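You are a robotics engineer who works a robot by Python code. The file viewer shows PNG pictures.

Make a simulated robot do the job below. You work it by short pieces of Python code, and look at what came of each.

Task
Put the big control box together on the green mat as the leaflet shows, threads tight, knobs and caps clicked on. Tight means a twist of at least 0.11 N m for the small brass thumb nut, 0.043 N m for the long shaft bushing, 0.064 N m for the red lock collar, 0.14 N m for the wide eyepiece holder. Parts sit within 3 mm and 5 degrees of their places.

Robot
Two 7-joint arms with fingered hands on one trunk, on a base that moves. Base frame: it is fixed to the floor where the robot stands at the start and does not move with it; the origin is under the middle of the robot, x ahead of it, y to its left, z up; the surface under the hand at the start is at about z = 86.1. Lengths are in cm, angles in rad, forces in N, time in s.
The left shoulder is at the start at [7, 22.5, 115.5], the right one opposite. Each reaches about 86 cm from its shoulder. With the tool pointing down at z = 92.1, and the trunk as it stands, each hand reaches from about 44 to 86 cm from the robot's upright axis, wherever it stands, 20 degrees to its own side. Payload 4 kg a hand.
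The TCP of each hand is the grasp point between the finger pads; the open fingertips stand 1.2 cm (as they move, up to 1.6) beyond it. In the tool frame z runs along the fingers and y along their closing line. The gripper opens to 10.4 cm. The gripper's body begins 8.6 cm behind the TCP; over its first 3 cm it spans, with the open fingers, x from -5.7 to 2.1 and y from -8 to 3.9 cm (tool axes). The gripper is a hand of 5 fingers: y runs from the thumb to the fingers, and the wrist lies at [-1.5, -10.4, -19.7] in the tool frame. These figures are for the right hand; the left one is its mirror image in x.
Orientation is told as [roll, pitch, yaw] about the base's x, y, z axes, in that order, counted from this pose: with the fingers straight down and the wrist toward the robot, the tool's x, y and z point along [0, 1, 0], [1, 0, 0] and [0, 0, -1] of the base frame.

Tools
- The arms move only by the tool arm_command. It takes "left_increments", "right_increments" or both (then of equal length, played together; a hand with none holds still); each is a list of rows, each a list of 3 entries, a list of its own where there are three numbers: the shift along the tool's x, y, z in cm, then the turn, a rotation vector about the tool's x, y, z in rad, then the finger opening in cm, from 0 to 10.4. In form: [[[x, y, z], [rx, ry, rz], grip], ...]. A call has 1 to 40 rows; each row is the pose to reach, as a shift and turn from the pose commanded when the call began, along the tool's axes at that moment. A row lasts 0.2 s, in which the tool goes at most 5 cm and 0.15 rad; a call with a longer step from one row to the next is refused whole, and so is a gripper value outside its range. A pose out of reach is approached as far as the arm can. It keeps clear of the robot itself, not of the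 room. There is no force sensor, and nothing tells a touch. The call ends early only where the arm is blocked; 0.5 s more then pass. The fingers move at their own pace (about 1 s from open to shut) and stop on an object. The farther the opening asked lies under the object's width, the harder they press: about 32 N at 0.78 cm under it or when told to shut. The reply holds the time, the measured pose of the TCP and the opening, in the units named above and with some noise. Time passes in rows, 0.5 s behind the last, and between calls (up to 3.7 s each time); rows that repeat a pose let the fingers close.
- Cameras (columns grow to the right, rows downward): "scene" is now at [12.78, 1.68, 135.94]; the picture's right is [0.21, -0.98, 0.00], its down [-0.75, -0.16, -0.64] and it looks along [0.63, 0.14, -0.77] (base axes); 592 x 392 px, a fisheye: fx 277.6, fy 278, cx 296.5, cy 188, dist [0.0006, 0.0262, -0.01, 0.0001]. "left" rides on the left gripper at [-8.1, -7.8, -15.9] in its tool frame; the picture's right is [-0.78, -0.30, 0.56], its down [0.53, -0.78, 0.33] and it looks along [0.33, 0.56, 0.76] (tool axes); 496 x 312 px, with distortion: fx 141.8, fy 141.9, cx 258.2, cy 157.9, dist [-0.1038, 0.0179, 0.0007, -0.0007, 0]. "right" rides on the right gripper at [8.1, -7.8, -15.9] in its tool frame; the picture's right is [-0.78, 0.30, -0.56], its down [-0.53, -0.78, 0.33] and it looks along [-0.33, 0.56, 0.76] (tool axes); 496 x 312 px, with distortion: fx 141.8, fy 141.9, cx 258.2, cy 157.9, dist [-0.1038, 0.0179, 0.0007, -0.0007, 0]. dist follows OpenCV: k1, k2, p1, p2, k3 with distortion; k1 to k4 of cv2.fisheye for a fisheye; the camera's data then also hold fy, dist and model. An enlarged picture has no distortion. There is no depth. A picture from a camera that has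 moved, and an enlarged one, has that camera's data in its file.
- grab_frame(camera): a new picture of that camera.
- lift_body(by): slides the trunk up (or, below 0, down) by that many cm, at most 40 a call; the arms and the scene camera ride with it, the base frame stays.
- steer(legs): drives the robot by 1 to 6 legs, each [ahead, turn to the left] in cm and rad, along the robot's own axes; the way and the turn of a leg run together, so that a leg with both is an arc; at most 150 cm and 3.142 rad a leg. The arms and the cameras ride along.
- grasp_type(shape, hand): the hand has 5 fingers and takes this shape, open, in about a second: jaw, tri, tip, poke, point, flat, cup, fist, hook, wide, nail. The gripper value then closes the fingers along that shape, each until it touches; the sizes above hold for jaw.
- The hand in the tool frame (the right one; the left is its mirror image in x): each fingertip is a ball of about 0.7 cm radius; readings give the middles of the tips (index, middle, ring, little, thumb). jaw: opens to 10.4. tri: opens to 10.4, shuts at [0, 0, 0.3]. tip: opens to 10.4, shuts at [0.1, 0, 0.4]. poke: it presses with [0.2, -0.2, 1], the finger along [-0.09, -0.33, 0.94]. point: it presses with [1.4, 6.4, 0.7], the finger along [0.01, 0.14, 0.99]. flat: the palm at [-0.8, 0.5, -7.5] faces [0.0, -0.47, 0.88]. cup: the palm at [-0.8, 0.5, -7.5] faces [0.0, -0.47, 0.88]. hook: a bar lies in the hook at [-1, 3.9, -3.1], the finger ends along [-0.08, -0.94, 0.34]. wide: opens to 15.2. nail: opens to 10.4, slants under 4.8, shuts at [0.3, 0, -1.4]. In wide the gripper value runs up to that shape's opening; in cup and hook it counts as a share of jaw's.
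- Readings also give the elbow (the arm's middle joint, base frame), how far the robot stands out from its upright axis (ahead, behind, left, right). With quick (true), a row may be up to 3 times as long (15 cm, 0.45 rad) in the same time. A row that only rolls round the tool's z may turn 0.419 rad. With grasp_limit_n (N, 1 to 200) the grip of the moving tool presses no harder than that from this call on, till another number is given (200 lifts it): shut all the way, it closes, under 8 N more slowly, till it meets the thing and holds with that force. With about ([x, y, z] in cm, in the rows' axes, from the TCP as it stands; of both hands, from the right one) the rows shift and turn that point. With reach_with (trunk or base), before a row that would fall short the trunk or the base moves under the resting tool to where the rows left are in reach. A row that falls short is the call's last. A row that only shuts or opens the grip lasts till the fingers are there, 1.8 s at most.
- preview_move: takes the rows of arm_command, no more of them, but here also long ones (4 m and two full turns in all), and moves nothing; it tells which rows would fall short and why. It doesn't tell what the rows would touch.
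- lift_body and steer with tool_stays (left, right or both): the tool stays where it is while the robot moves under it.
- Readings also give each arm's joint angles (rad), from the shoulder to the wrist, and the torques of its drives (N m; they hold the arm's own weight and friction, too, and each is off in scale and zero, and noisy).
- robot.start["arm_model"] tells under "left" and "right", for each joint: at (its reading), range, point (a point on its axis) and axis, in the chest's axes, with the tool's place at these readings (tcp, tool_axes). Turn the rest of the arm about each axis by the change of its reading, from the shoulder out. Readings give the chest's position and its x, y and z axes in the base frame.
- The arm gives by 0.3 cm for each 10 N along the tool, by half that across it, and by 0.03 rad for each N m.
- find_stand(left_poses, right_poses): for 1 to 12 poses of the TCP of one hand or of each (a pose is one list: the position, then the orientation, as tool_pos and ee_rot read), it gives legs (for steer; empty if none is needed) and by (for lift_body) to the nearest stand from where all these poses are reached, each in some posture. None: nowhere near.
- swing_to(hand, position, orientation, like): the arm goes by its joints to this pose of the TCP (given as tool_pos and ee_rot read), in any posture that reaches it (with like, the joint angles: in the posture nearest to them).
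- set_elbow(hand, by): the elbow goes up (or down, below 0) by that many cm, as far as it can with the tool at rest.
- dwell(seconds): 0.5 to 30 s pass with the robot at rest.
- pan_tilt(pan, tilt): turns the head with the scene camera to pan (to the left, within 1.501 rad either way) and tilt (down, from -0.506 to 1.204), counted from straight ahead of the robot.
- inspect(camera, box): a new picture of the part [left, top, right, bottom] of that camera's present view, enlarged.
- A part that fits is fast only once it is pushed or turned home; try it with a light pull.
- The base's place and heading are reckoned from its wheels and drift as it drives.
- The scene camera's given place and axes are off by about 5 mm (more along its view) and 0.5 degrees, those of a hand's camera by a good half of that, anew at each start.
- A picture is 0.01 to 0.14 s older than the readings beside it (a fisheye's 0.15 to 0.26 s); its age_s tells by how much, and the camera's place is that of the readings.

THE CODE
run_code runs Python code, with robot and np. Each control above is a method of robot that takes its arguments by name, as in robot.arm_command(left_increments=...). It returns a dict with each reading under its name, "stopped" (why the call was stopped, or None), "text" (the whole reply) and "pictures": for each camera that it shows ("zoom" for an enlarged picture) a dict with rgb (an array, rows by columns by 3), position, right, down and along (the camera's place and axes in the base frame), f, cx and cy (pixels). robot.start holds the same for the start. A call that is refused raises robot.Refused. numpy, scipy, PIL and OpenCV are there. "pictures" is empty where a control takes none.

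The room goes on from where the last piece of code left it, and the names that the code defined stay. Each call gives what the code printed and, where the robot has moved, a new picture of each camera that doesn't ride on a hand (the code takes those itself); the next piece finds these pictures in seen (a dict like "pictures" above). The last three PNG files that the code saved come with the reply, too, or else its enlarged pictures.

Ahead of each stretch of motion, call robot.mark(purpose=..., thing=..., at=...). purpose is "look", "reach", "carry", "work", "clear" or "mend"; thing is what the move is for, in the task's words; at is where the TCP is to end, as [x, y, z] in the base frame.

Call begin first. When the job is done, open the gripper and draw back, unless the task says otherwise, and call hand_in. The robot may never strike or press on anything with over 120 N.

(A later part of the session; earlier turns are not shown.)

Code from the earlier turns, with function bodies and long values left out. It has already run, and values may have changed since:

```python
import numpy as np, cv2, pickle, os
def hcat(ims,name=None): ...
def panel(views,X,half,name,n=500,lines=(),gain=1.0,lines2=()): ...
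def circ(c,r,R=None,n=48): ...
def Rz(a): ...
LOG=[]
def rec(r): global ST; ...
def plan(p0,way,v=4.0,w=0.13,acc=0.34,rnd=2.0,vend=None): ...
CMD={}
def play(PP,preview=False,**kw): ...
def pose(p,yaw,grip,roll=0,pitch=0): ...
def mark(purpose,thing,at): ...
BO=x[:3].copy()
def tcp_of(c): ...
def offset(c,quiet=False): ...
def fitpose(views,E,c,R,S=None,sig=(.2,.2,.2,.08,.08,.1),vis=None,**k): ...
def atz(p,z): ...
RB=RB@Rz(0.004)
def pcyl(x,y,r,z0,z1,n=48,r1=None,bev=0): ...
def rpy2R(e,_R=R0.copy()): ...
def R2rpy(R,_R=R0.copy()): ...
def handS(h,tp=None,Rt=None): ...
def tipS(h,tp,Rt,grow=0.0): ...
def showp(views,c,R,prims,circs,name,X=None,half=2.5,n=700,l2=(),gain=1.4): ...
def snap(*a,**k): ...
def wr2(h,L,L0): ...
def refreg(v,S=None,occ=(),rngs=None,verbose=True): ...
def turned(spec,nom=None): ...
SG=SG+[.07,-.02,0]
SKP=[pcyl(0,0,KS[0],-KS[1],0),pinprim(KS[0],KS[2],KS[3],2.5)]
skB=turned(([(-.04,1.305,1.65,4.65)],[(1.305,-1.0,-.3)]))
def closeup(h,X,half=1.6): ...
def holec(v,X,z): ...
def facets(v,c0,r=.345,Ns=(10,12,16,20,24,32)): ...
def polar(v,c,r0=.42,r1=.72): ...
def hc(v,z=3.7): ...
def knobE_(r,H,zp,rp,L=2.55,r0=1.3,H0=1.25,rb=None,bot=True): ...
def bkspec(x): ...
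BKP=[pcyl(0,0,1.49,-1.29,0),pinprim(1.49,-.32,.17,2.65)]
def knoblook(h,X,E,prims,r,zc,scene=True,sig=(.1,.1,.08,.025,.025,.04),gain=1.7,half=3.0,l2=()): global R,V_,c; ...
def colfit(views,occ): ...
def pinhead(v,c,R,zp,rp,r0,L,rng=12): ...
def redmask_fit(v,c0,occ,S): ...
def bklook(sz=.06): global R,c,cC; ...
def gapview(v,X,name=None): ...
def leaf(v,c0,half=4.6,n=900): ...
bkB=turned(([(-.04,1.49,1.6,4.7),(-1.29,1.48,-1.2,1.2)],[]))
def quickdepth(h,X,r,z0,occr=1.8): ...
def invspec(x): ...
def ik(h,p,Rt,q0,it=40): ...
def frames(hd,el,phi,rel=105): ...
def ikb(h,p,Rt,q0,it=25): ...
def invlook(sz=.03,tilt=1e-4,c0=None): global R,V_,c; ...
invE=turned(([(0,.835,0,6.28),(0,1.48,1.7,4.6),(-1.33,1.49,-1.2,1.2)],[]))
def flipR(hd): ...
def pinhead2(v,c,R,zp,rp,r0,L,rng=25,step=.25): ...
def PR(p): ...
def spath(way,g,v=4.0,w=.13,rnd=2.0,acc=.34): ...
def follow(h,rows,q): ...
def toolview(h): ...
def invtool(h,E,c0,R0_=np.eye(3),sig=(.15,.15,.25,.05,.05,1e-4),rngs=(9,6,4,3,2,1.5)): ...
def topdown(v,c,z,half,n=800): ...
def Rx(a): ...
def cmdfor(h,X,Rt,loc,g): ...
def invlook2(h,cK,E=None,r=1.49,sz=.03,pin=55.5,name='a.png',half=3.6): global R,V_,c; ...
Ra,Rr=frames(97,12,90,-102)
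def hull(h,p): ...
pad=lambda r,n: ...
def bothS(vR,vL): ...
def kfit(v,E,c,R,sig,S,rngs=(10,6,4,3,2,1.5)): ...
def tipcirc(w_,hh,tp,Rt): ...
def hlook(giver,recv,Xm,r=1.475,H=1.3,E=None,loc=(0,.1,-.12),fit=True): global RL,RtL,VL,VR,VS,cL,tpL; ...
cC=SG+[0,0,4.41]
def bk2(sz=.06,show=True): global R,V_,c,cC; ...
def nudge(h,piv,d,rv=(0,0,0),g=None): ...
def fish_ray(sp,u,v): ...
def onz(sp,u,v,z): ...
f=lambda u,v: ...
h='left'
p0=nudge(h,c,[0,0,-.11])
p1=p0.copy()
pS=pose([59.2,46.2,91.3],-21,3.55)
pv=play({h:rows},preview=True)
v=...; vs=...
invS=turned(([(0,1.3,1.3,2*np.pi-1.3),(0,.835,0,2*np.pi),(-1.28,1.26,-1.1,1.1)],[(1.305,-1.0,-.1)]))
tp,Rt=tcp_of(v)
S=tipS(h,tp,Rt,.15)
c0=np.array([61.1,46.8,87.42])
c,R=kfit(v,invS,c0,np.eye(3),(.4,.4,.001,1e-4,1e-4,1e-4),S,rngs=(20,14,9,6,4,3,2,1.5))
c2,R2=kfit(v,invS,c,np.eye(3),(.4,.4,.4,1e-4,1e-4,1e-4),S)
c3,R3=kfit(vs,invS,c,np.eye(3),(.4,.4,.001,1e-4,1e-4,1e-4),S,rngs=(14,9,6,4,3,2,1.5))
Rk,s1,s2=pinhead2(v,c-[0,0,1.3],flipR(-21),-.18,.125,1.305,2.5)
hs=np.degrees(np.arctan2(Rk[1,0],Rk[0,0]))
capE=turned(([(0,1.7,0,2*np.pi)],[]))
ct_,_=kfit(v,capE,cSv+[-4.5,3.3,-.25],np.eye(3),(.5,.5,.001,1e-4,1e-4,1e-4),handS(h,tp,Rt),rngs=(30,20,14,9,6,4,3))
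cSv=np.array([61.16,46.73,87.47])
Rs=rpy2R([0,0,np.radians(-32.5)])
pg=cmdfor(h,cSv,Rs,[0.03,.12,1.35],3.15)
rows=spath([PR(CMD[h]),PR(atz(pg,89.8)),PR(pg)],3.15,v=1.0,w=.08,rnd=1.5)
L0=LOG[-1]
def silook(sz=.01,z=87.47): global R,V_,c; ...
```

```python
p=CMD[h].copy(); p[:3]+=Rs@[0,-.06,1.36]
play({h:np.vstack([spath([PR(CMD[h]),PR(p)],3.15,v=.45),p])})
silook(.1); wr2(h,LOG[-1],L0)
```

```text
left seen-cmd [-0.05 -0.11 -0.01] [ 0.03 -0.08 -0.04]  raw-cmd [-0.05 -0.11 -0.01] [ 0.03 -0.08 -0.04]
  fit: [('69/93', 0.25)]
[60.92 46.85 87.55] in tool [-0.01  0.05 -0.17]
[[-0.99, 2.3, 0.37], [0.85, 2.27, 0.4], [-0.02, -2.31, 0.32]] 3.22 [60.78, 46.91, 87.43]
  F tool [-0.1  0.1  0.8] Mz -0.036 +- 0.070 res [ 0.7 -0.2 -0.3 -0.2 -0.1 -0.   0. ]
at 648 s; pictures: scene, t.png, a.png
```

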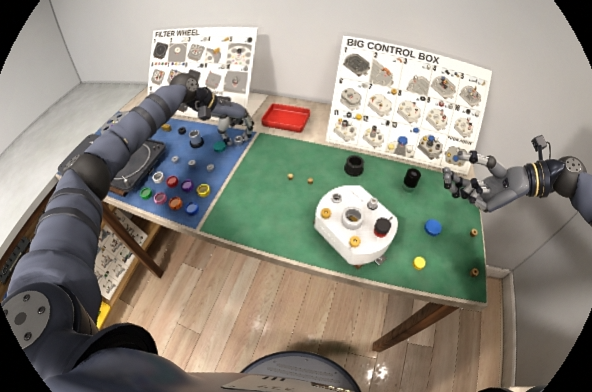

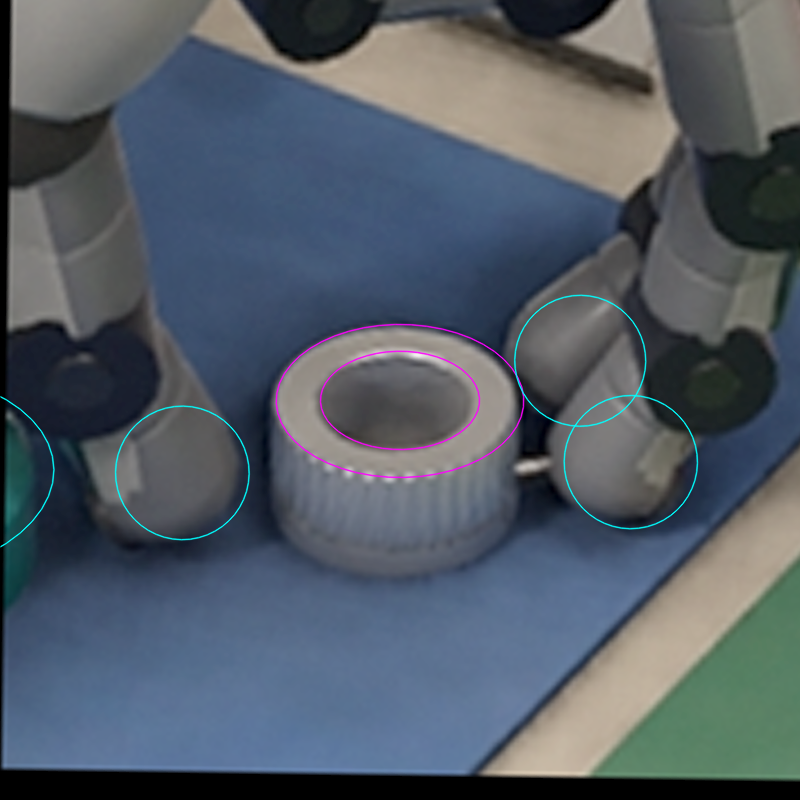

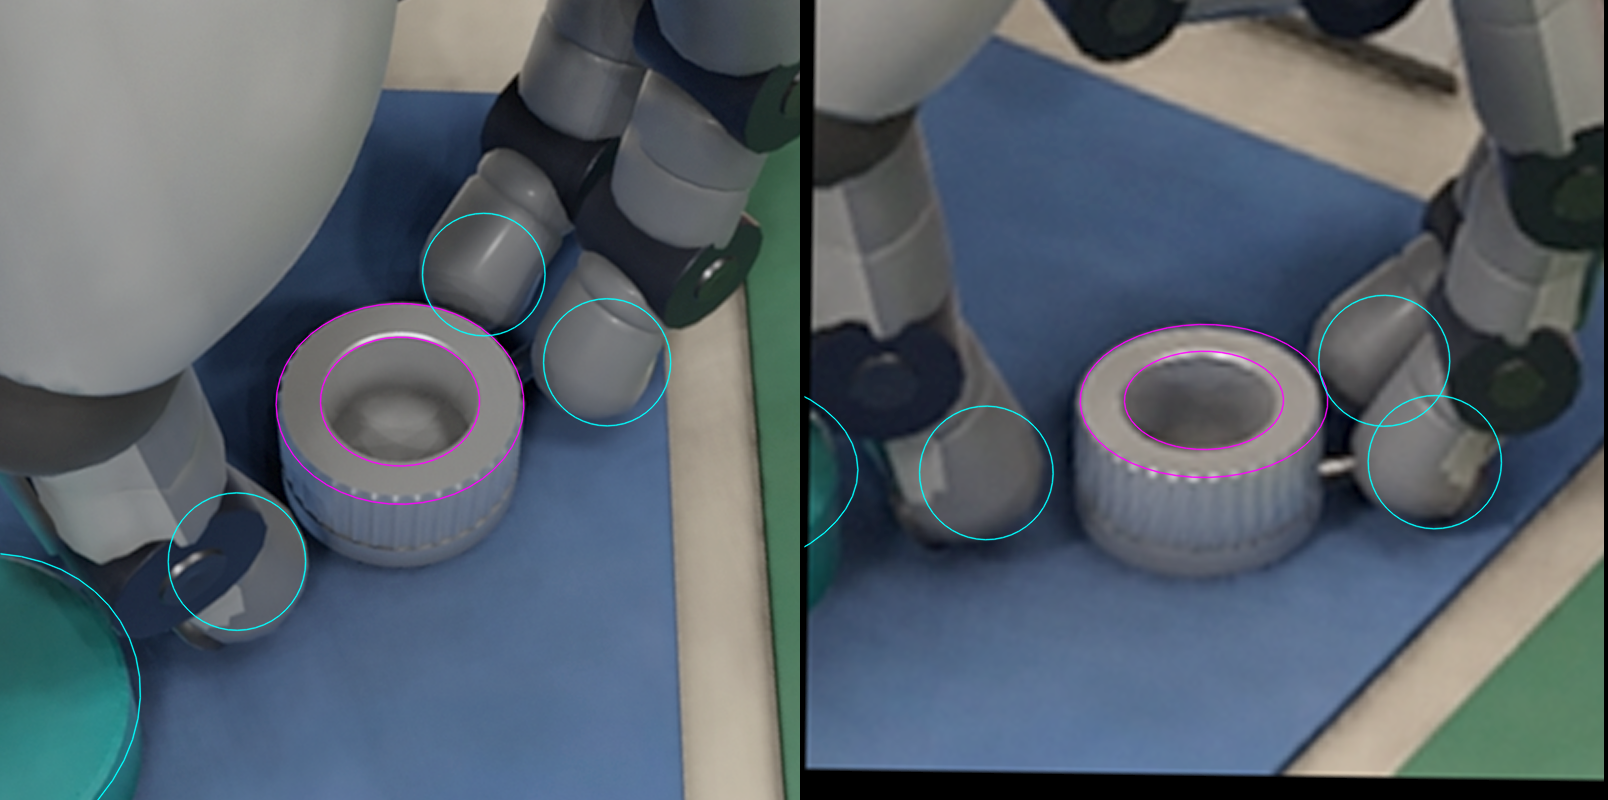

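```python
p=CMD[h].copy(); p[2]+=.03
play({h:np.array([np.r_[p[:6],g] for g in (2.55,2.15,1.65,1.65)])},grasp_limit_n=4)
silook(.05,87.53)
```

```text
left seen-cmd [-0.07 -0.1  -0.05] [ 0.03 -0.05 -0.03]  raw-cmd [-0.07 -0.1  -0.05] [ 0.03 -0.05 -0.03]
  fit: [('38/60', 0.22)]
[60.96 46.84 87.55] in tool [-0.01  0.11 -0.19]
[[-0.79, 1.79, 0.29], [0.87, 1.81, 0.31], [0.05, -1.81, 0.19]] 2.42 [60.77, 46.93, 87.42]
at 650 s; pictures: scene, t.png, a.png
```

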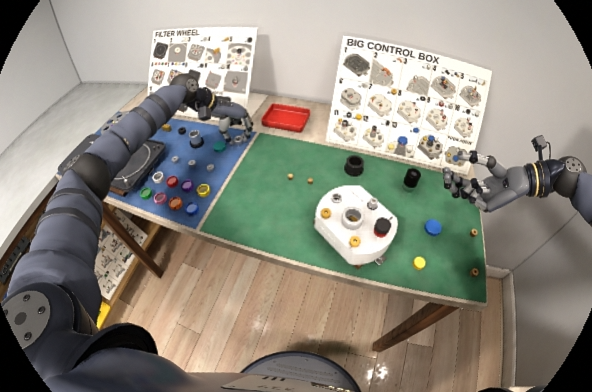

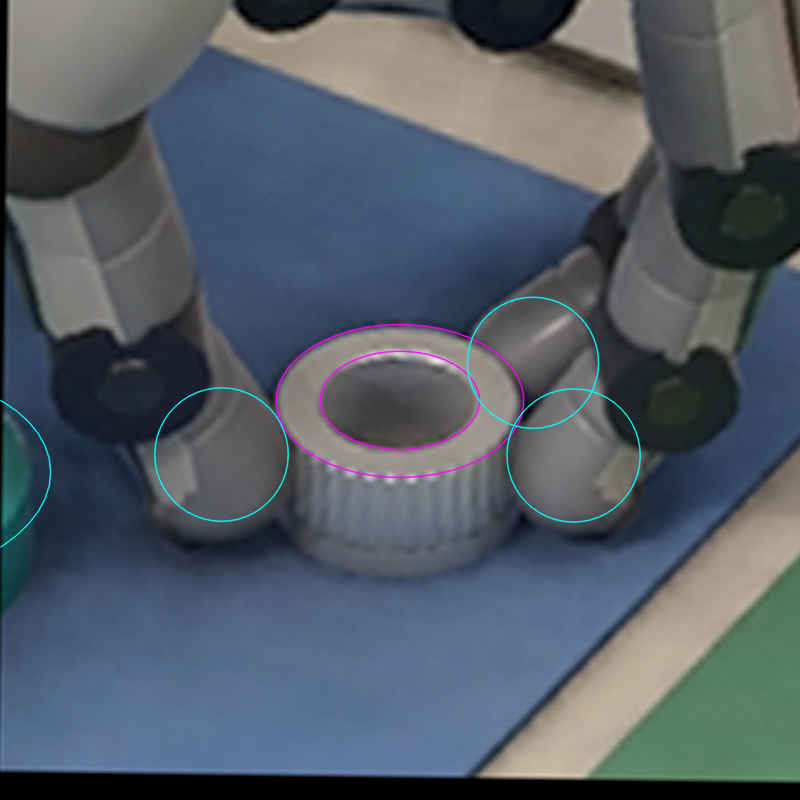

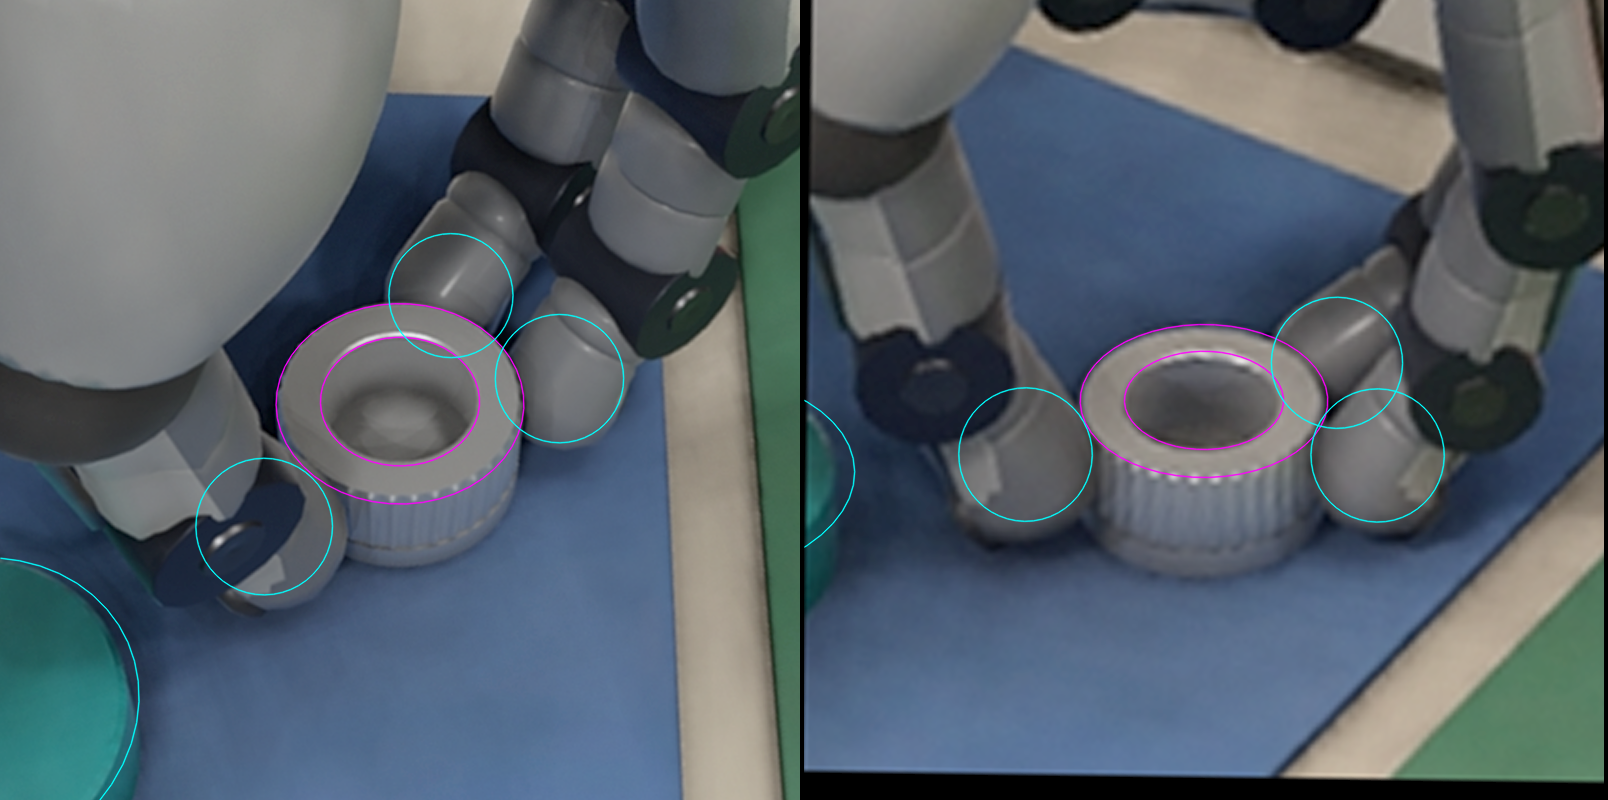

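```python
p=CMD[h].copy(); p[2]+=.7; mark('mend','silver knob',p[:3])
play({h:np.vstack([plan(CMD[h],[p],v=.3),p])})
silook(.15,88.2)
```

```text
left seen-cmd [ 0.05 -0.14  0.09] [ 0.04 -0.17 -0.07]  raw-cmd [ 0.05 -0.14  0.09] [ 0.04 -0.17 -0.07]
  fit: [('35/56', 0.21)]
[61.06 46.8  88.4 ] in tool [-0.01  0.09 -0.19]
[[-0.77, 1.72, 0.43], [0.8, 1.87, 0.36], [0.05, -1.81, 0.19]] 2.28 [60.78, 46.84, 88.19]
at 651 s; pictures: scene, t.png, a.png
```

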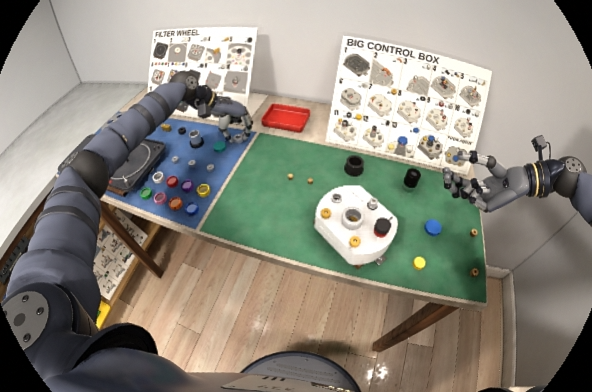

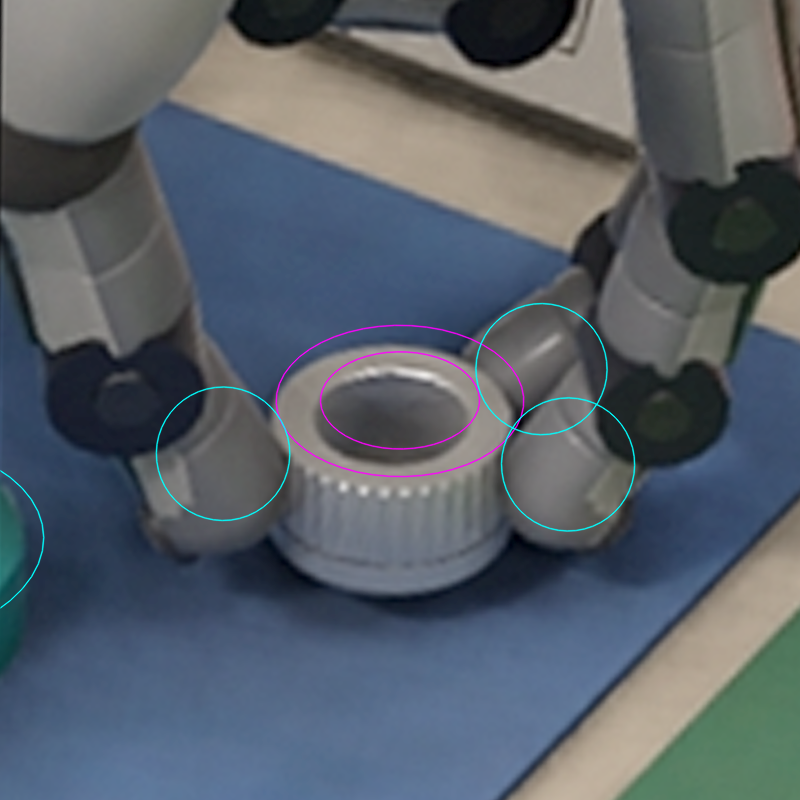

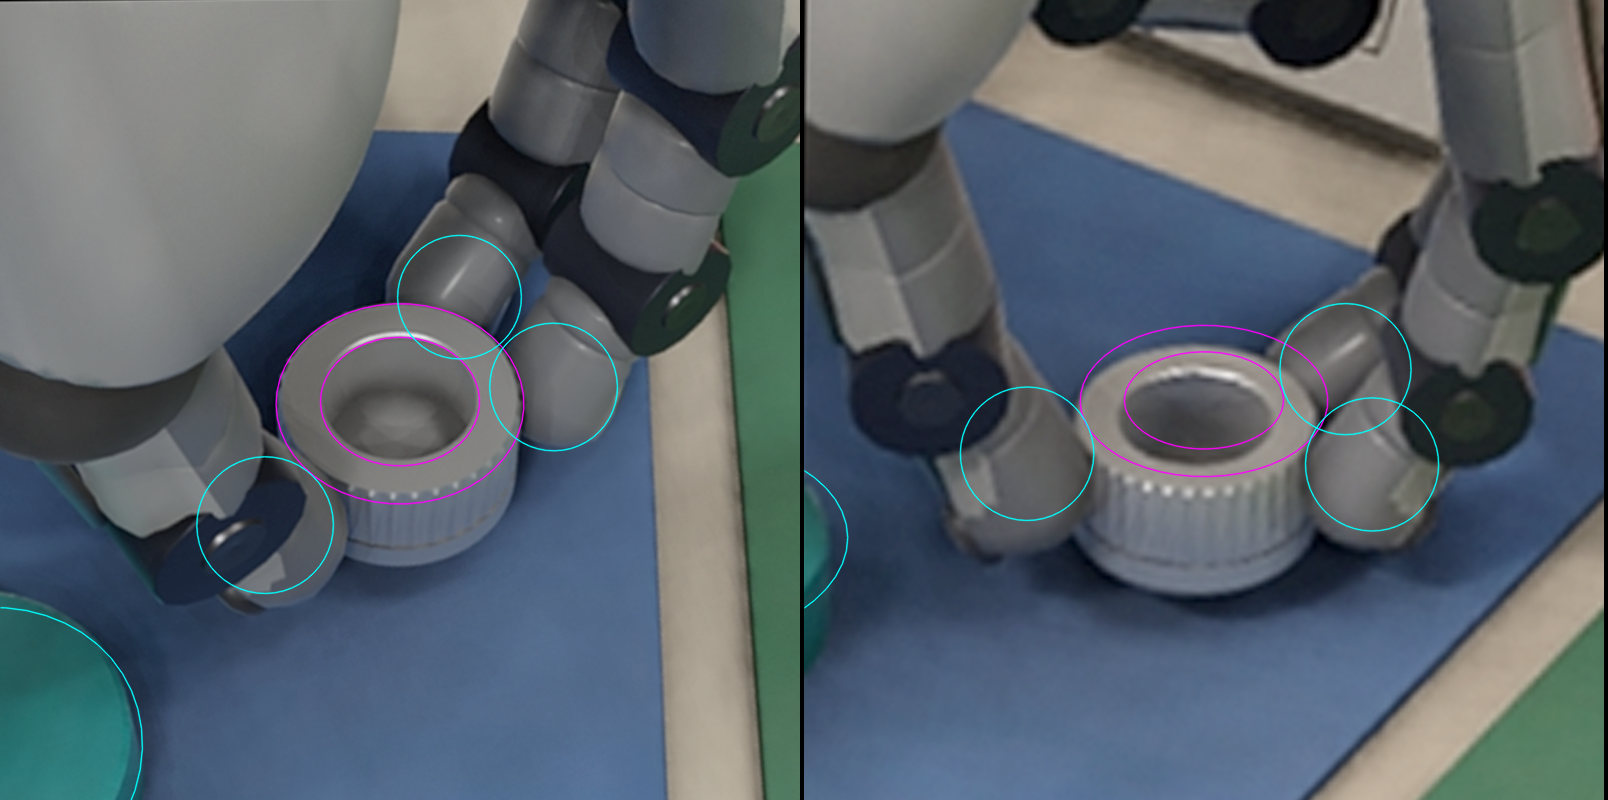

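```python
Xh2=np.array([55.,22,104.5]); a_=Ra[:,2]; ctop2=Xh2-1.3*a_
pL=np.r_[Xh2-Rr@[-.01,.09,-.17],R2rpy(Rr),1.65]; pR=np.r_[ctop2-Ra@[0,.1,3.6],R2rpy(Ra),3.3]
rL=spath([PR(CMD['left']),PR(atz(CMD['left'],93.5)),PR(pL)],1.65,v=2.2,w=.1,rnd=3,acc=.25)
rR=spath([PR(CMD['right']),(pR[:3]-3*a_,Ra),PR(pR)],3.3,v=1.4,w=.07,rnd=3); print(len(rL),len(rR))
n=max(len(rR),len(rL))+1
print([float(round(hull('left',p)[:,2].min(),1)) for p in rL[::2]]); pv=play({'right':pad(rR,n),'left':pad(rL,n)},preview=True); print(pv[:50])
if pv.startswith('every'):
    mark('mend','silver knob',pL[:3]); play({'right':pad(rR,n),'left':pad(rL,n)})
    Xm=Xh2-.65*a_
    VG=snap('left',Xm,5.5,1.0,add=False); VC=snap('right',Xm,5.5,1.0,add=False); VS=snap('scene',Xm,6,1.0,add=False)
    tpG,RtG=tcp_of(VG); tpC,RtC=tcp_of(VC); Sb=np.vstack([tipS('left',tpG,RtG,.12),tipS('right',tpC,RtC,.12)])
    Rkn=np.c_[Rr[:,1],np.cross(-a_,Rr[:,1]),-a_]
    cG,RG=kfit(VG,invS,tpG+RtG@[-.01,.09,-.17],Rkn@np.diag([1.,-1,-1]),(.2,.2,.1,.04,.04,.04),Sb); print('giver frame',(RtG.T@(cG-tpG)).round(2),'axis',np.degrees(RtG.T@RG[:,2])[:2].round(1),'world top',(cG-1.3*RG[:,2]).round(2))
    skT=turned(([(-.04,1.305,1.65,4.65),(-1.29,1.3,-1.2,1.2)],[(1.305,-1.0,-.3)]))
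    cT,RT_=kfit(VC,skT,cG-1.3*RG[:,2],Rkn,(.3,.3,.3,.04,.04,.04),Sb,rngs=(14,10,6,4,3,2,1.5)); print('receiver frame',(RtC.T@(cT-tpC)).round(2),'axis',np.degrees(RtC.T@RT_[:,2])[:2].round(1),'world',cT.round(2))
    hcat([panel([w_],Xm-1.2*a_,4.6,'t.png',650,gain=1.3,lines=[circ(cc,1.3,RT_),circ(cc-1.3*RT_[:,2],1.3,RT_)],lines2=tipcirc(w_,'left',tpG,RtG)+tipcirc(w_,'right',tpC,RtC)) for w_,cc in ((VG,cG-1.3*RG[:,2]),(VC,cT),(VS,cT))],'a.png')
    for hh in('left','right'): print(np.array(ST[hh+'_fingertips'])[[0,1,4]].tolist(),ST[hh+'_finger_gap'])
```

```text
20 19
[87.5, 90.1, 92.8, 94.3, 95.7, 96.8, 96.9, 97.2, 97.7, 98.1]
every row is in reach
left fingertips at the last 
  fit: [('46/64', 0.16)]
giver frame [0.34 0.39 0.44] axis [ 0.4 -0.3] world top [ 55.58  20.12 103.87]
  fit: [('14/32', 0.17)]
receiver frame [ 1.48 -1.01 -0.38] axis [-22.9  13.3] world [ 57.41  16.67 104.51]
[[-0.96, 1.75, 0.46], [0.89, 1.71, 0.41], [0.05, -1.81, 0.19]] 2.33
[[0.89, 2.35, 0.33], [-0.82, 2.25, 0.44], [0.08, -2.41, 0.27]] 3.37
at 656 s; pictures: scene, t.png, a.png
```

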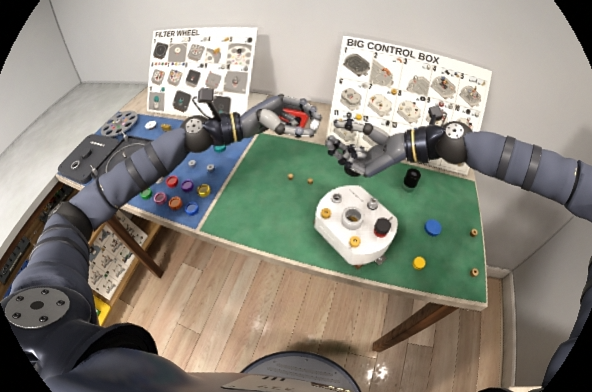

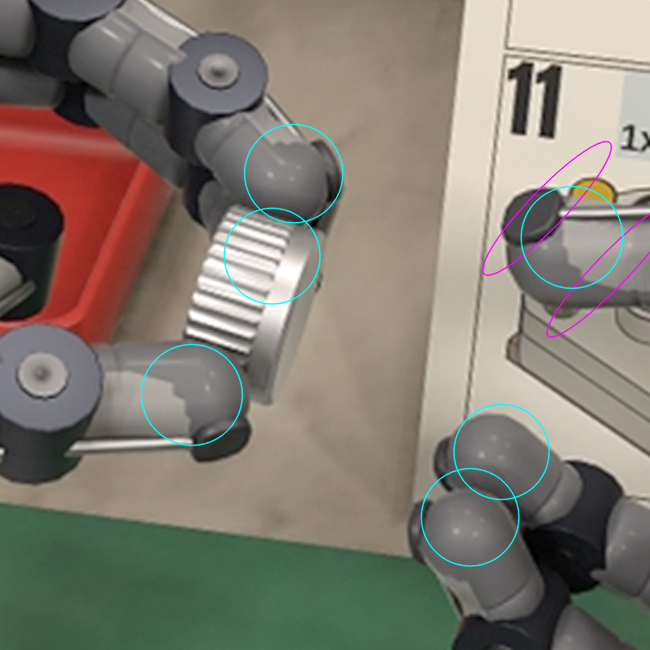

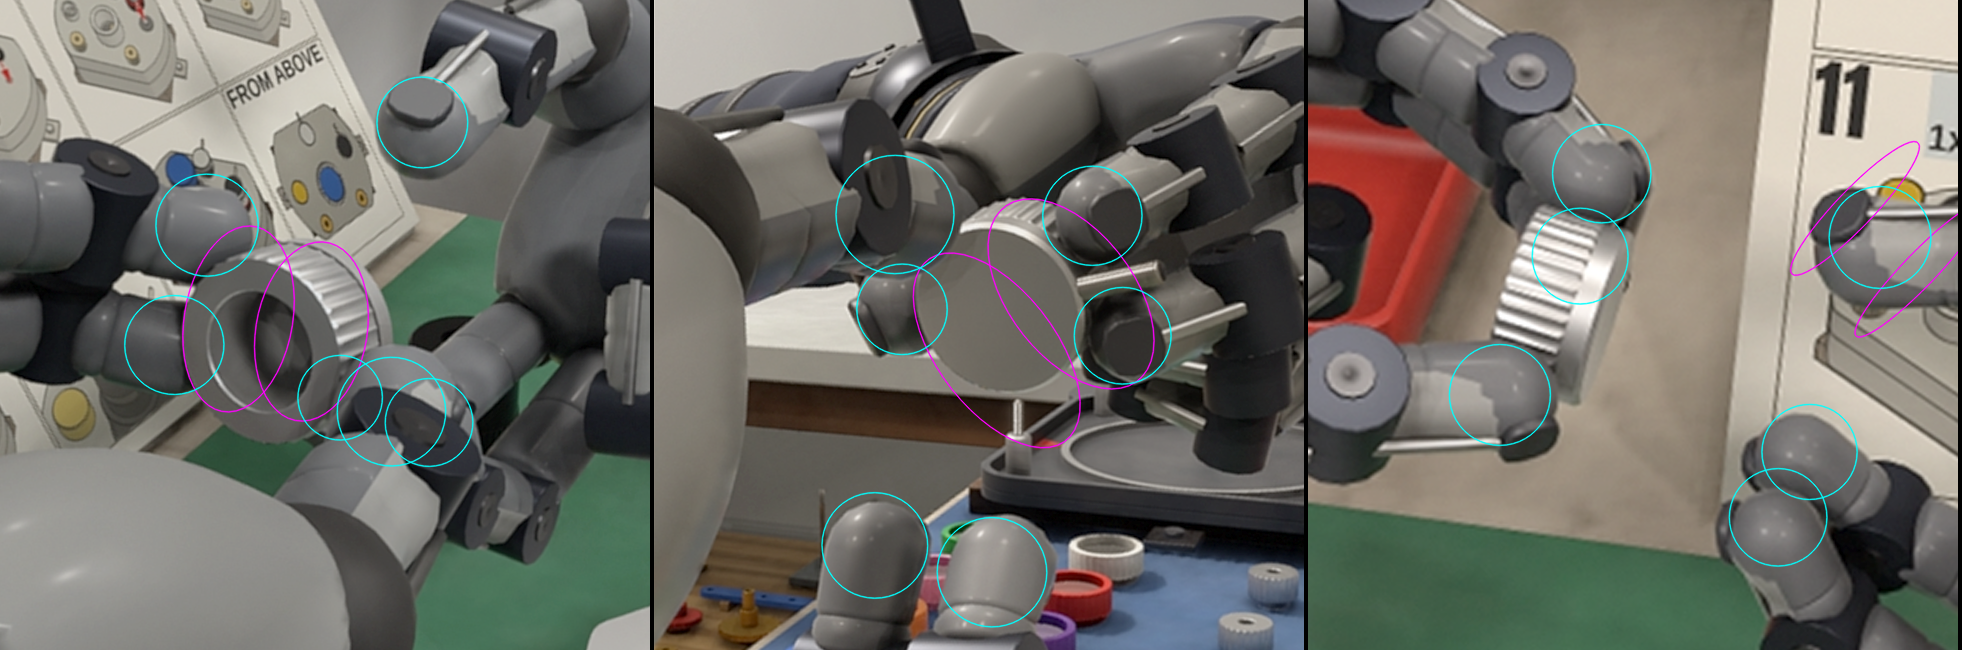

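```python
c0=tpG+RtG@[-.01,.09,1.13]; Rkn=RtG@np.c_[[0,1,0],[-1,0,0],[0,0,1]]
print('from giver',c0.round(2),(RtC.T@(c0-tpC)).round(2),np.degrees(RtC.T@Rkn[:,2])[:2].round(1))
skF=turned(([(-.04,1.30,1.5,4.8)],[(1.305,-.9,-.1)]))
for sz in (.1,.3):
    cT,RT_=kfit(VC,skF,c0,Rkn,(.2,.2,sz,1e-4,1e-4,1e-4),Sb,rngs=(8,6,4,3,2,1.5)); print('receiver frame',(RtC.T@(cT-tpC)).round(2),'world',cT.round(2))
RT2,s1,s2=pinhead2(VC,cT,RT_,-.18,.125,1.305,2.5,rng=15); n_=RtC.T@RT2[:,0]; print('pin from right +y toward +x',np.degrees(np.arctan2(n_[0],n_[1])).round(1),s1,s2)
showp([VG,VC,VS],cT,RT2,SKP,[(0,1.3),(-1.3,1.3)],'a.png',cT,3.2,n=650,gain=1.2)
```

```text
from giver [ 55.14  20.61 104.26] [-0.31  0.1   3.66] [0.4 0. ]
  fit: [('14/22', 0.23)]
receiver frame [-0.18  0.1   3.68] world [ 55.26  20.65 104.26]
  fit: [('14/22', 0.23)]
receiver frame [-0.18  0.1   3.68] world [ 55.26  20.65 104.26]
pin from right +y toward +x 103.0 16.368736 7.6357374
at 656 s; pictures: a.png
```

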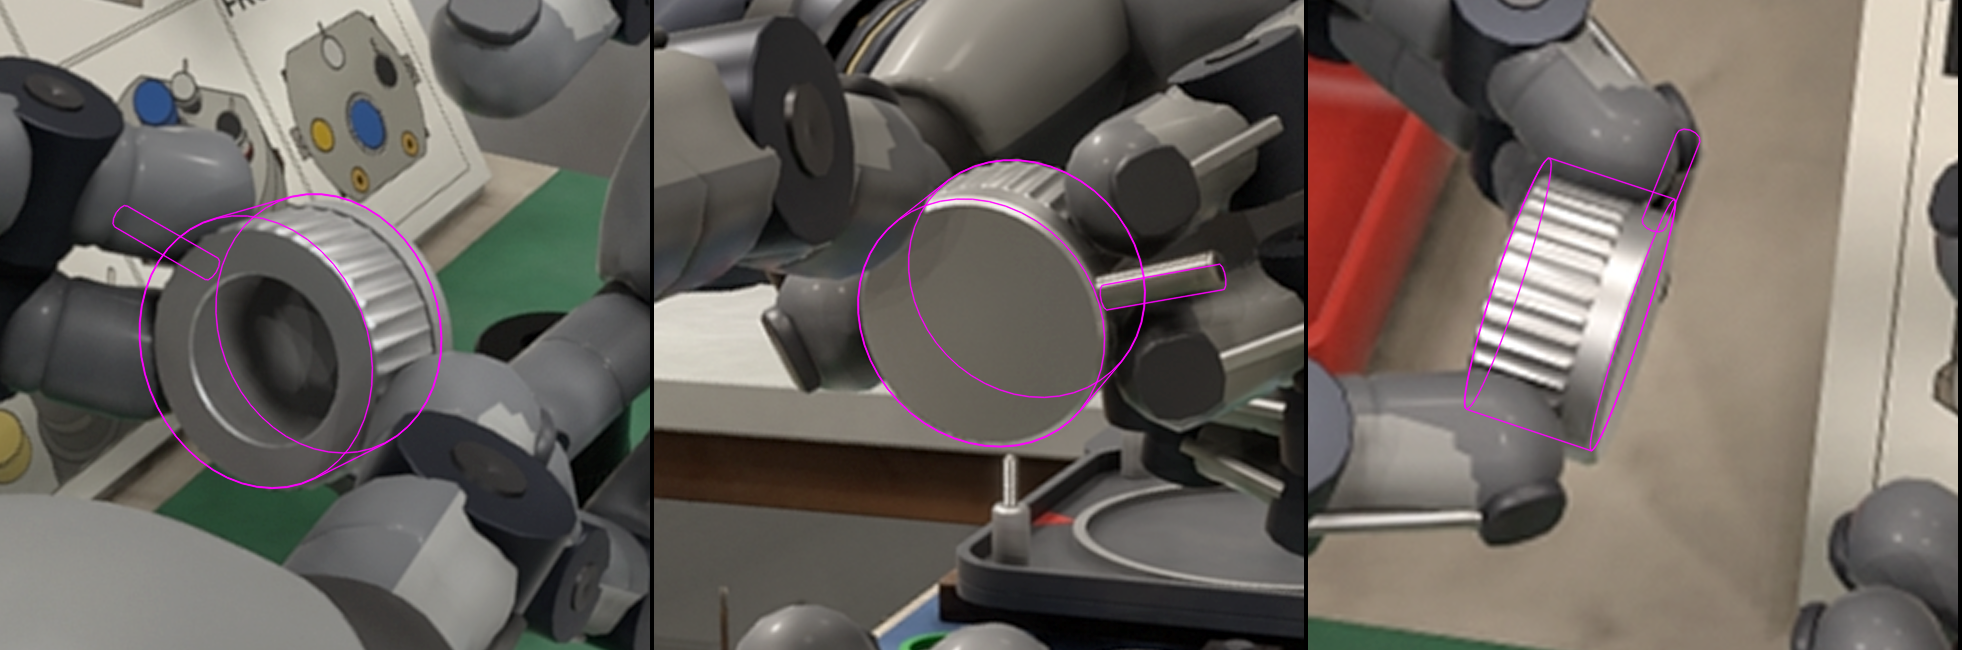

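```python
RtCc=rpy2R(CMD['right'][3:6]); p=CMD['right'].copy(); p[:3]+=RtCc@[-.2,-.01,3.72]
mark('mend','silver knob',p[:3])
play({'right':np.vstack([spath([PR(CMD['right']),(CMD['right'][:3]+RtCc@[-.2,-.01,1.5],RtCc),PR(p)],3.3,v=1.0),p])})
def hlook2(giver,recv,Xm,loc,sz=.1):
    global VG,VC,VS,cT,RT_,tpC,RtC
    VG=snap(giver,Xm,4.5,1.0,add=False); VC=snap(recv,Xm,4.5,1.0,add=False); VS=snap('scene',Xm,5,1.0,add=False)
    tpC,RtC=tcp_of(VC); tpG,RtG=tcp_of(VG); Sb=np.vstack([tipS(giver,tpG,RtG,.05),tipS(recv,tpC,RtC,.1)])
    cT,RT_=kfit(VC,skF,tpC+RtC@np.array(loc),RtC@np.diag([1.,-1,-1]),(.15,.15,sz,1e-4,1e-4,1e-4),Sb,rngs=(8,6,4,3,2,1.5)); print('receiver frame',(RtC.T@(cT-tpC)).round(2))
    hcat([panel([w_],Xm,3.6,'t.png',650,gain=1.2,lines=[circ(cT,1.3,RT_),circ(cT-1.3*RT_[:,2],1.3,RT_)],lines2=tipcirc(w_,recv,tpC,RtC)) for w_ in (VG,VC,VS)],'a.png')
    for hh in (giver,recv): print(hh,np.array(ST[hh+'_fingertips'])[[0,1,4]].tolist(),ST[hh+'_finger_gap'])
hlook2('left','right',Xm,(0.02,.11,-.1))
```

```text
fit: [('29/37', 0.16)]
receiver frame [ 0.08  0.09 -0.09]
left [[-0.96, 1.75, 0.46], [0.89, 1.71, 0.41], [0.05, -1.81, 0.19]] 2.33
right [[0.89, 2.35, 0.33], [-0.82, 2.25, 0.44], [0.08, -2.41, 0.27]] 3.37
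at 658 s; pictures: scene, t.png, a.png
```

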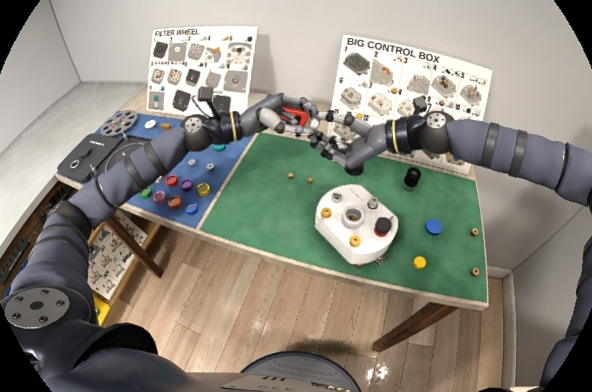

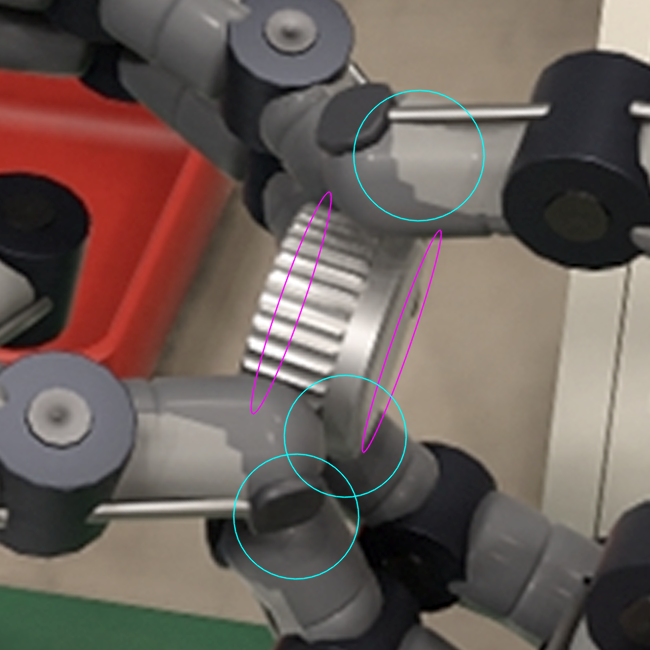

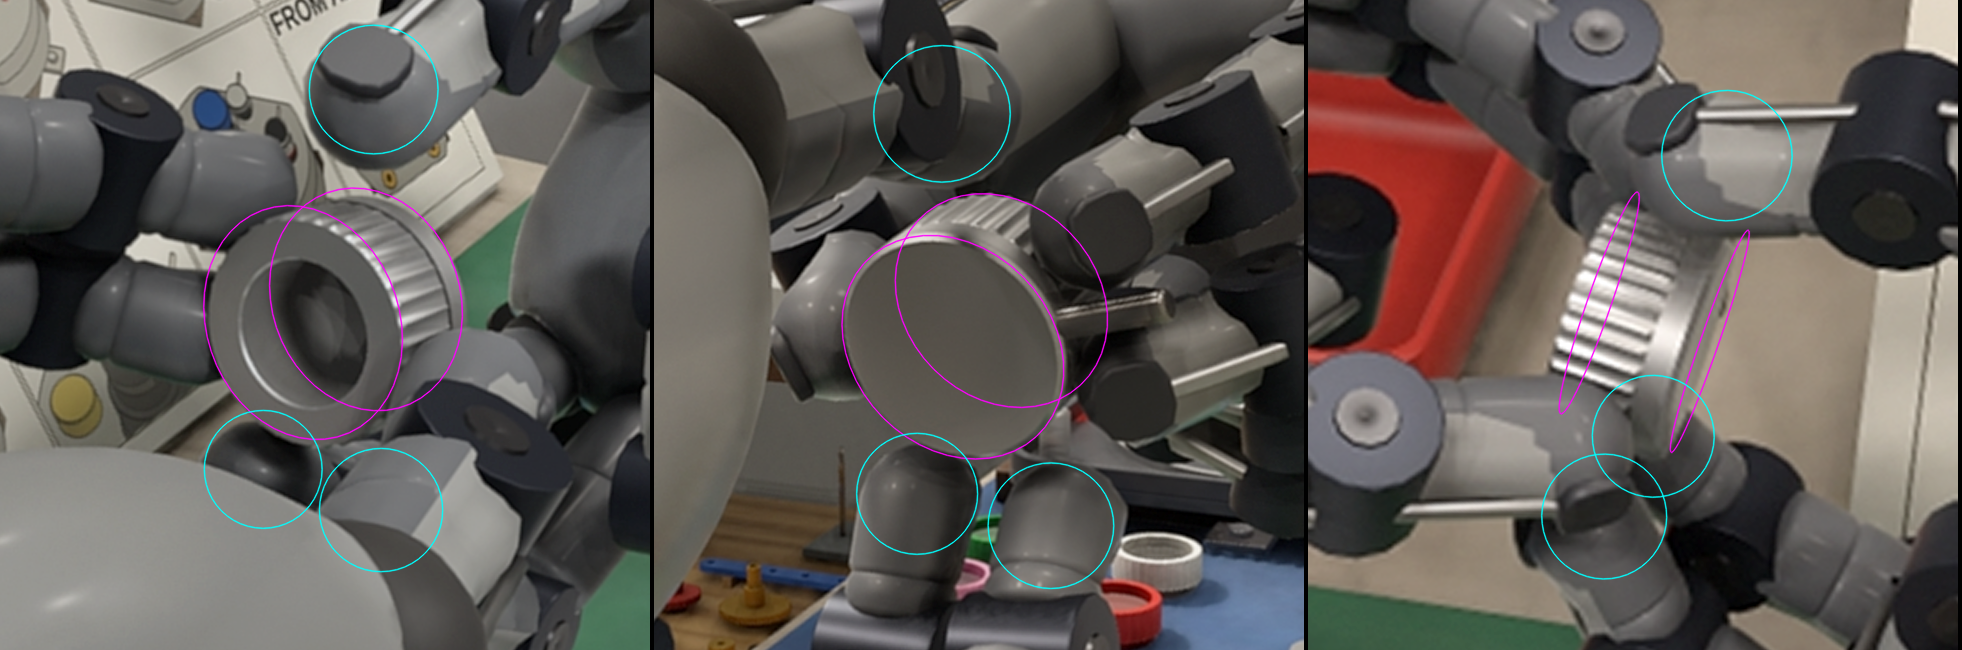

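```python
p=CMD['right'].copy(); p[:3]+=RtCc@[.03,0,.05]
play({'right':np.array([np.r_[p[:6],g] for g in (2.7,2.3,1.65,1.65)])},grasp_limit_n=5)
hlook2('left','right',Xm,(0.05,.11,-.12))
```

```text
fit: [('14/16', 0.27)]
receiver frame [-0.41  0.65  0.76]
left [[-0.96, 1.75, 0.46], [0.89, 1.71, 0.41], [0.05, -1.81, 0.19]] 2.31
right [[0.91, 1.66, 0.42], [-0.92, 1.76, 0.34], [-0.05, -1.83, 0.33]] 2.24
at 659 s; pictures: scene, t.png, a.png
```

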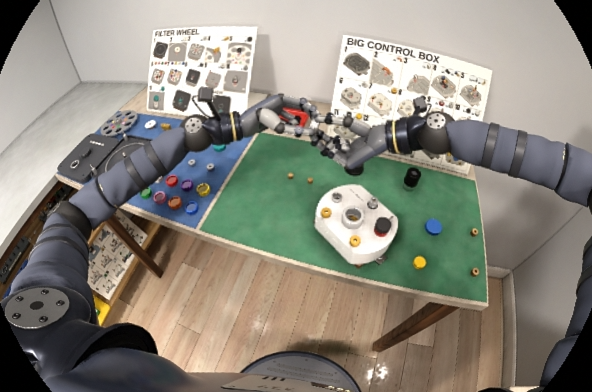

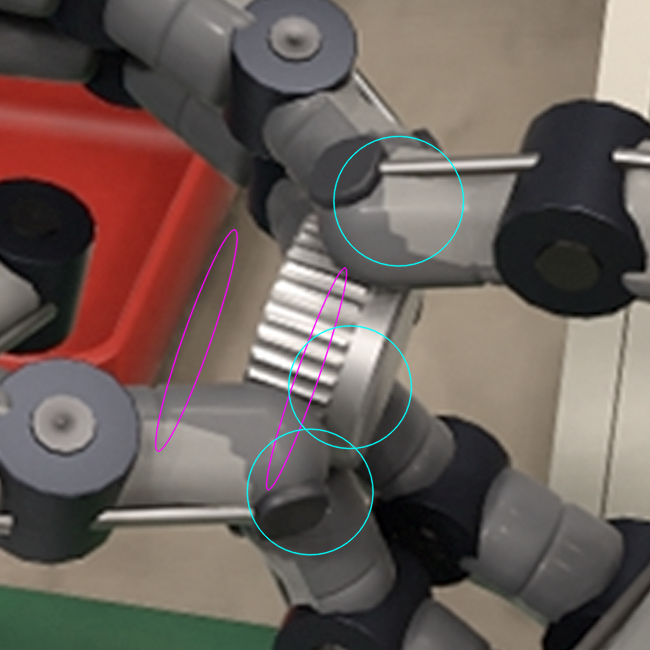

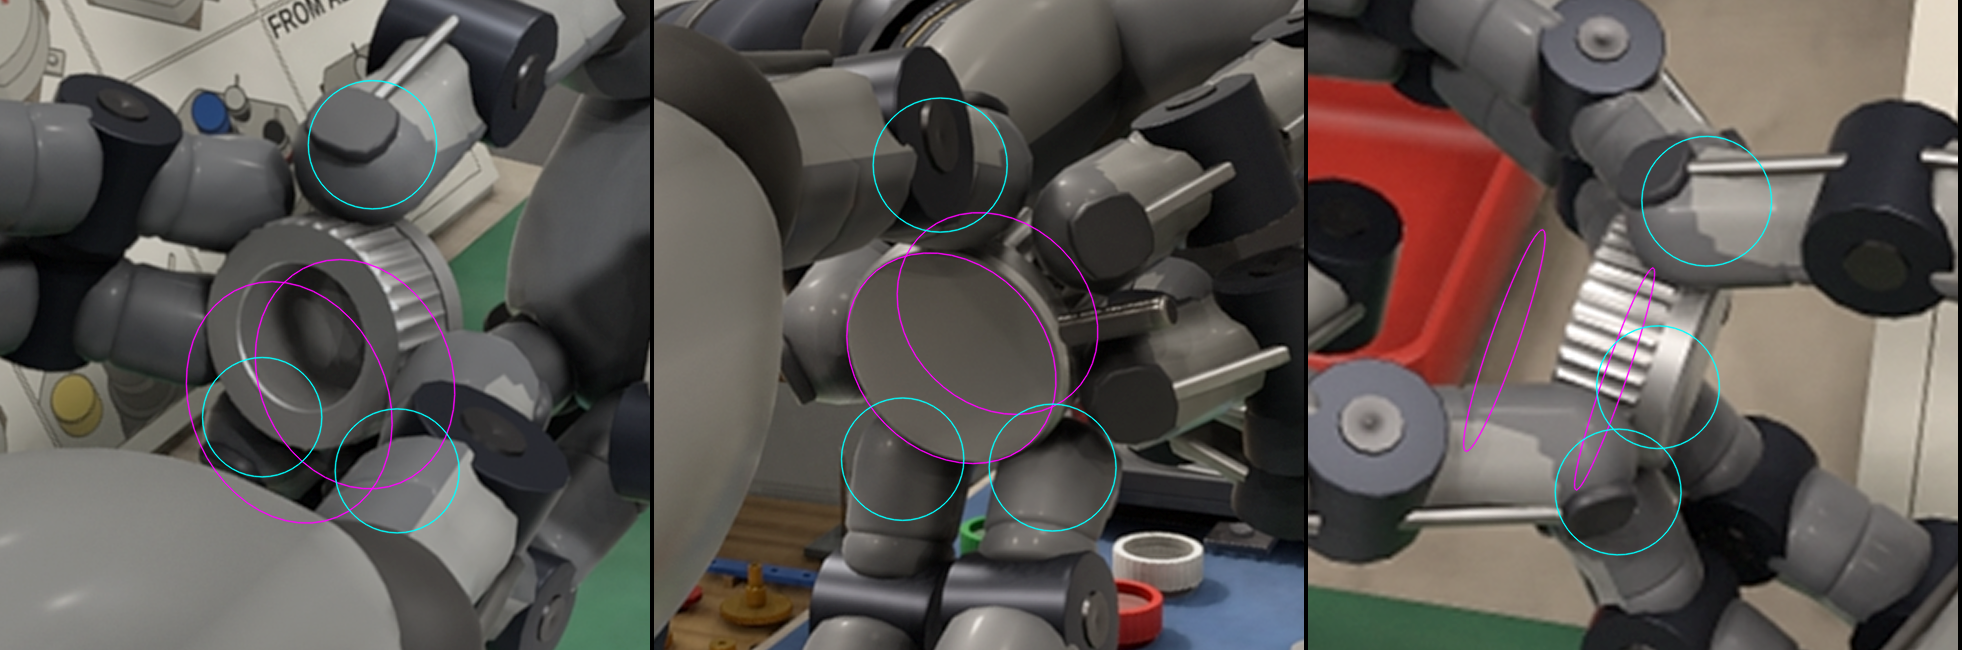

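```python
p0=CMD['left'].copy(); p0[6]=3.2; RtG=rpy2R(p0[3:6])
pw=np.r_[53.5,37,105,p0[3:6],3.2]
rows=np.vstack([p0,spath([PR(p0),(p0[:3]-4*RtG[:,2],RtG),PR(pw)],3.2,v=2.6,acc=.2,rnd=2)])
mark('clear','silver knob',pw[:3]); play({'left':rows})
h='right'
v=snap(h,CMD[h][:3],4.5,1.0,add=False); tpC,RtC=tcp_of(v); S=tipS(h,tpC,RtC,.1)
cT,RT_=kfit(v,skT,tpC+RtC@[.06,.13,-.12],RtC@np.diag([1.,-1,-1]),(.1,.1,.01,.01,.01,.001),S,rngs=(6,4,3,2,1.5)); print('in tool',(RtC.T@(cT-tpC)).round(2),'axis',np.degrees(RtC.T@RT_[:,2])[:2].round(1))
RT2,s1,s2=pinhead2(v,cT,RT_@Rz(np.radians(13)),-.18,.125,1.305,2.5,rng=15); n_=RtC.T@RT2[:,0]; print('pin from right +y toward +x',np.degrees(np.arctan2(n_[0],n_[1])).round(1),s1,s2)
vs=snap('scene',cT,4,1.0,add=False)
showp([v,vs],cT,RT2,SKP,[(0,1.3)],'a.png',cT,3.4,n=750,gain=1.2); print(ST['right_fingertips'],ST['right_finger_gap'])
```

```text
fit: [('26/33', 0.22)]
in tool [ 0.09  0.19 -0.08] axis [0.  0.3]
pin from right +y toward +x 104.8 16.79277 8.755501
[[0.82, 1.89, 0.38], [-0.92, 1.76, 0.34], [-2.44, -0.59, -6.47], [-3.6, -0.63, -6.96], [0.02, -1.72, 0.28]] 2.29
at 663 s; pictures: scene, a.png
```

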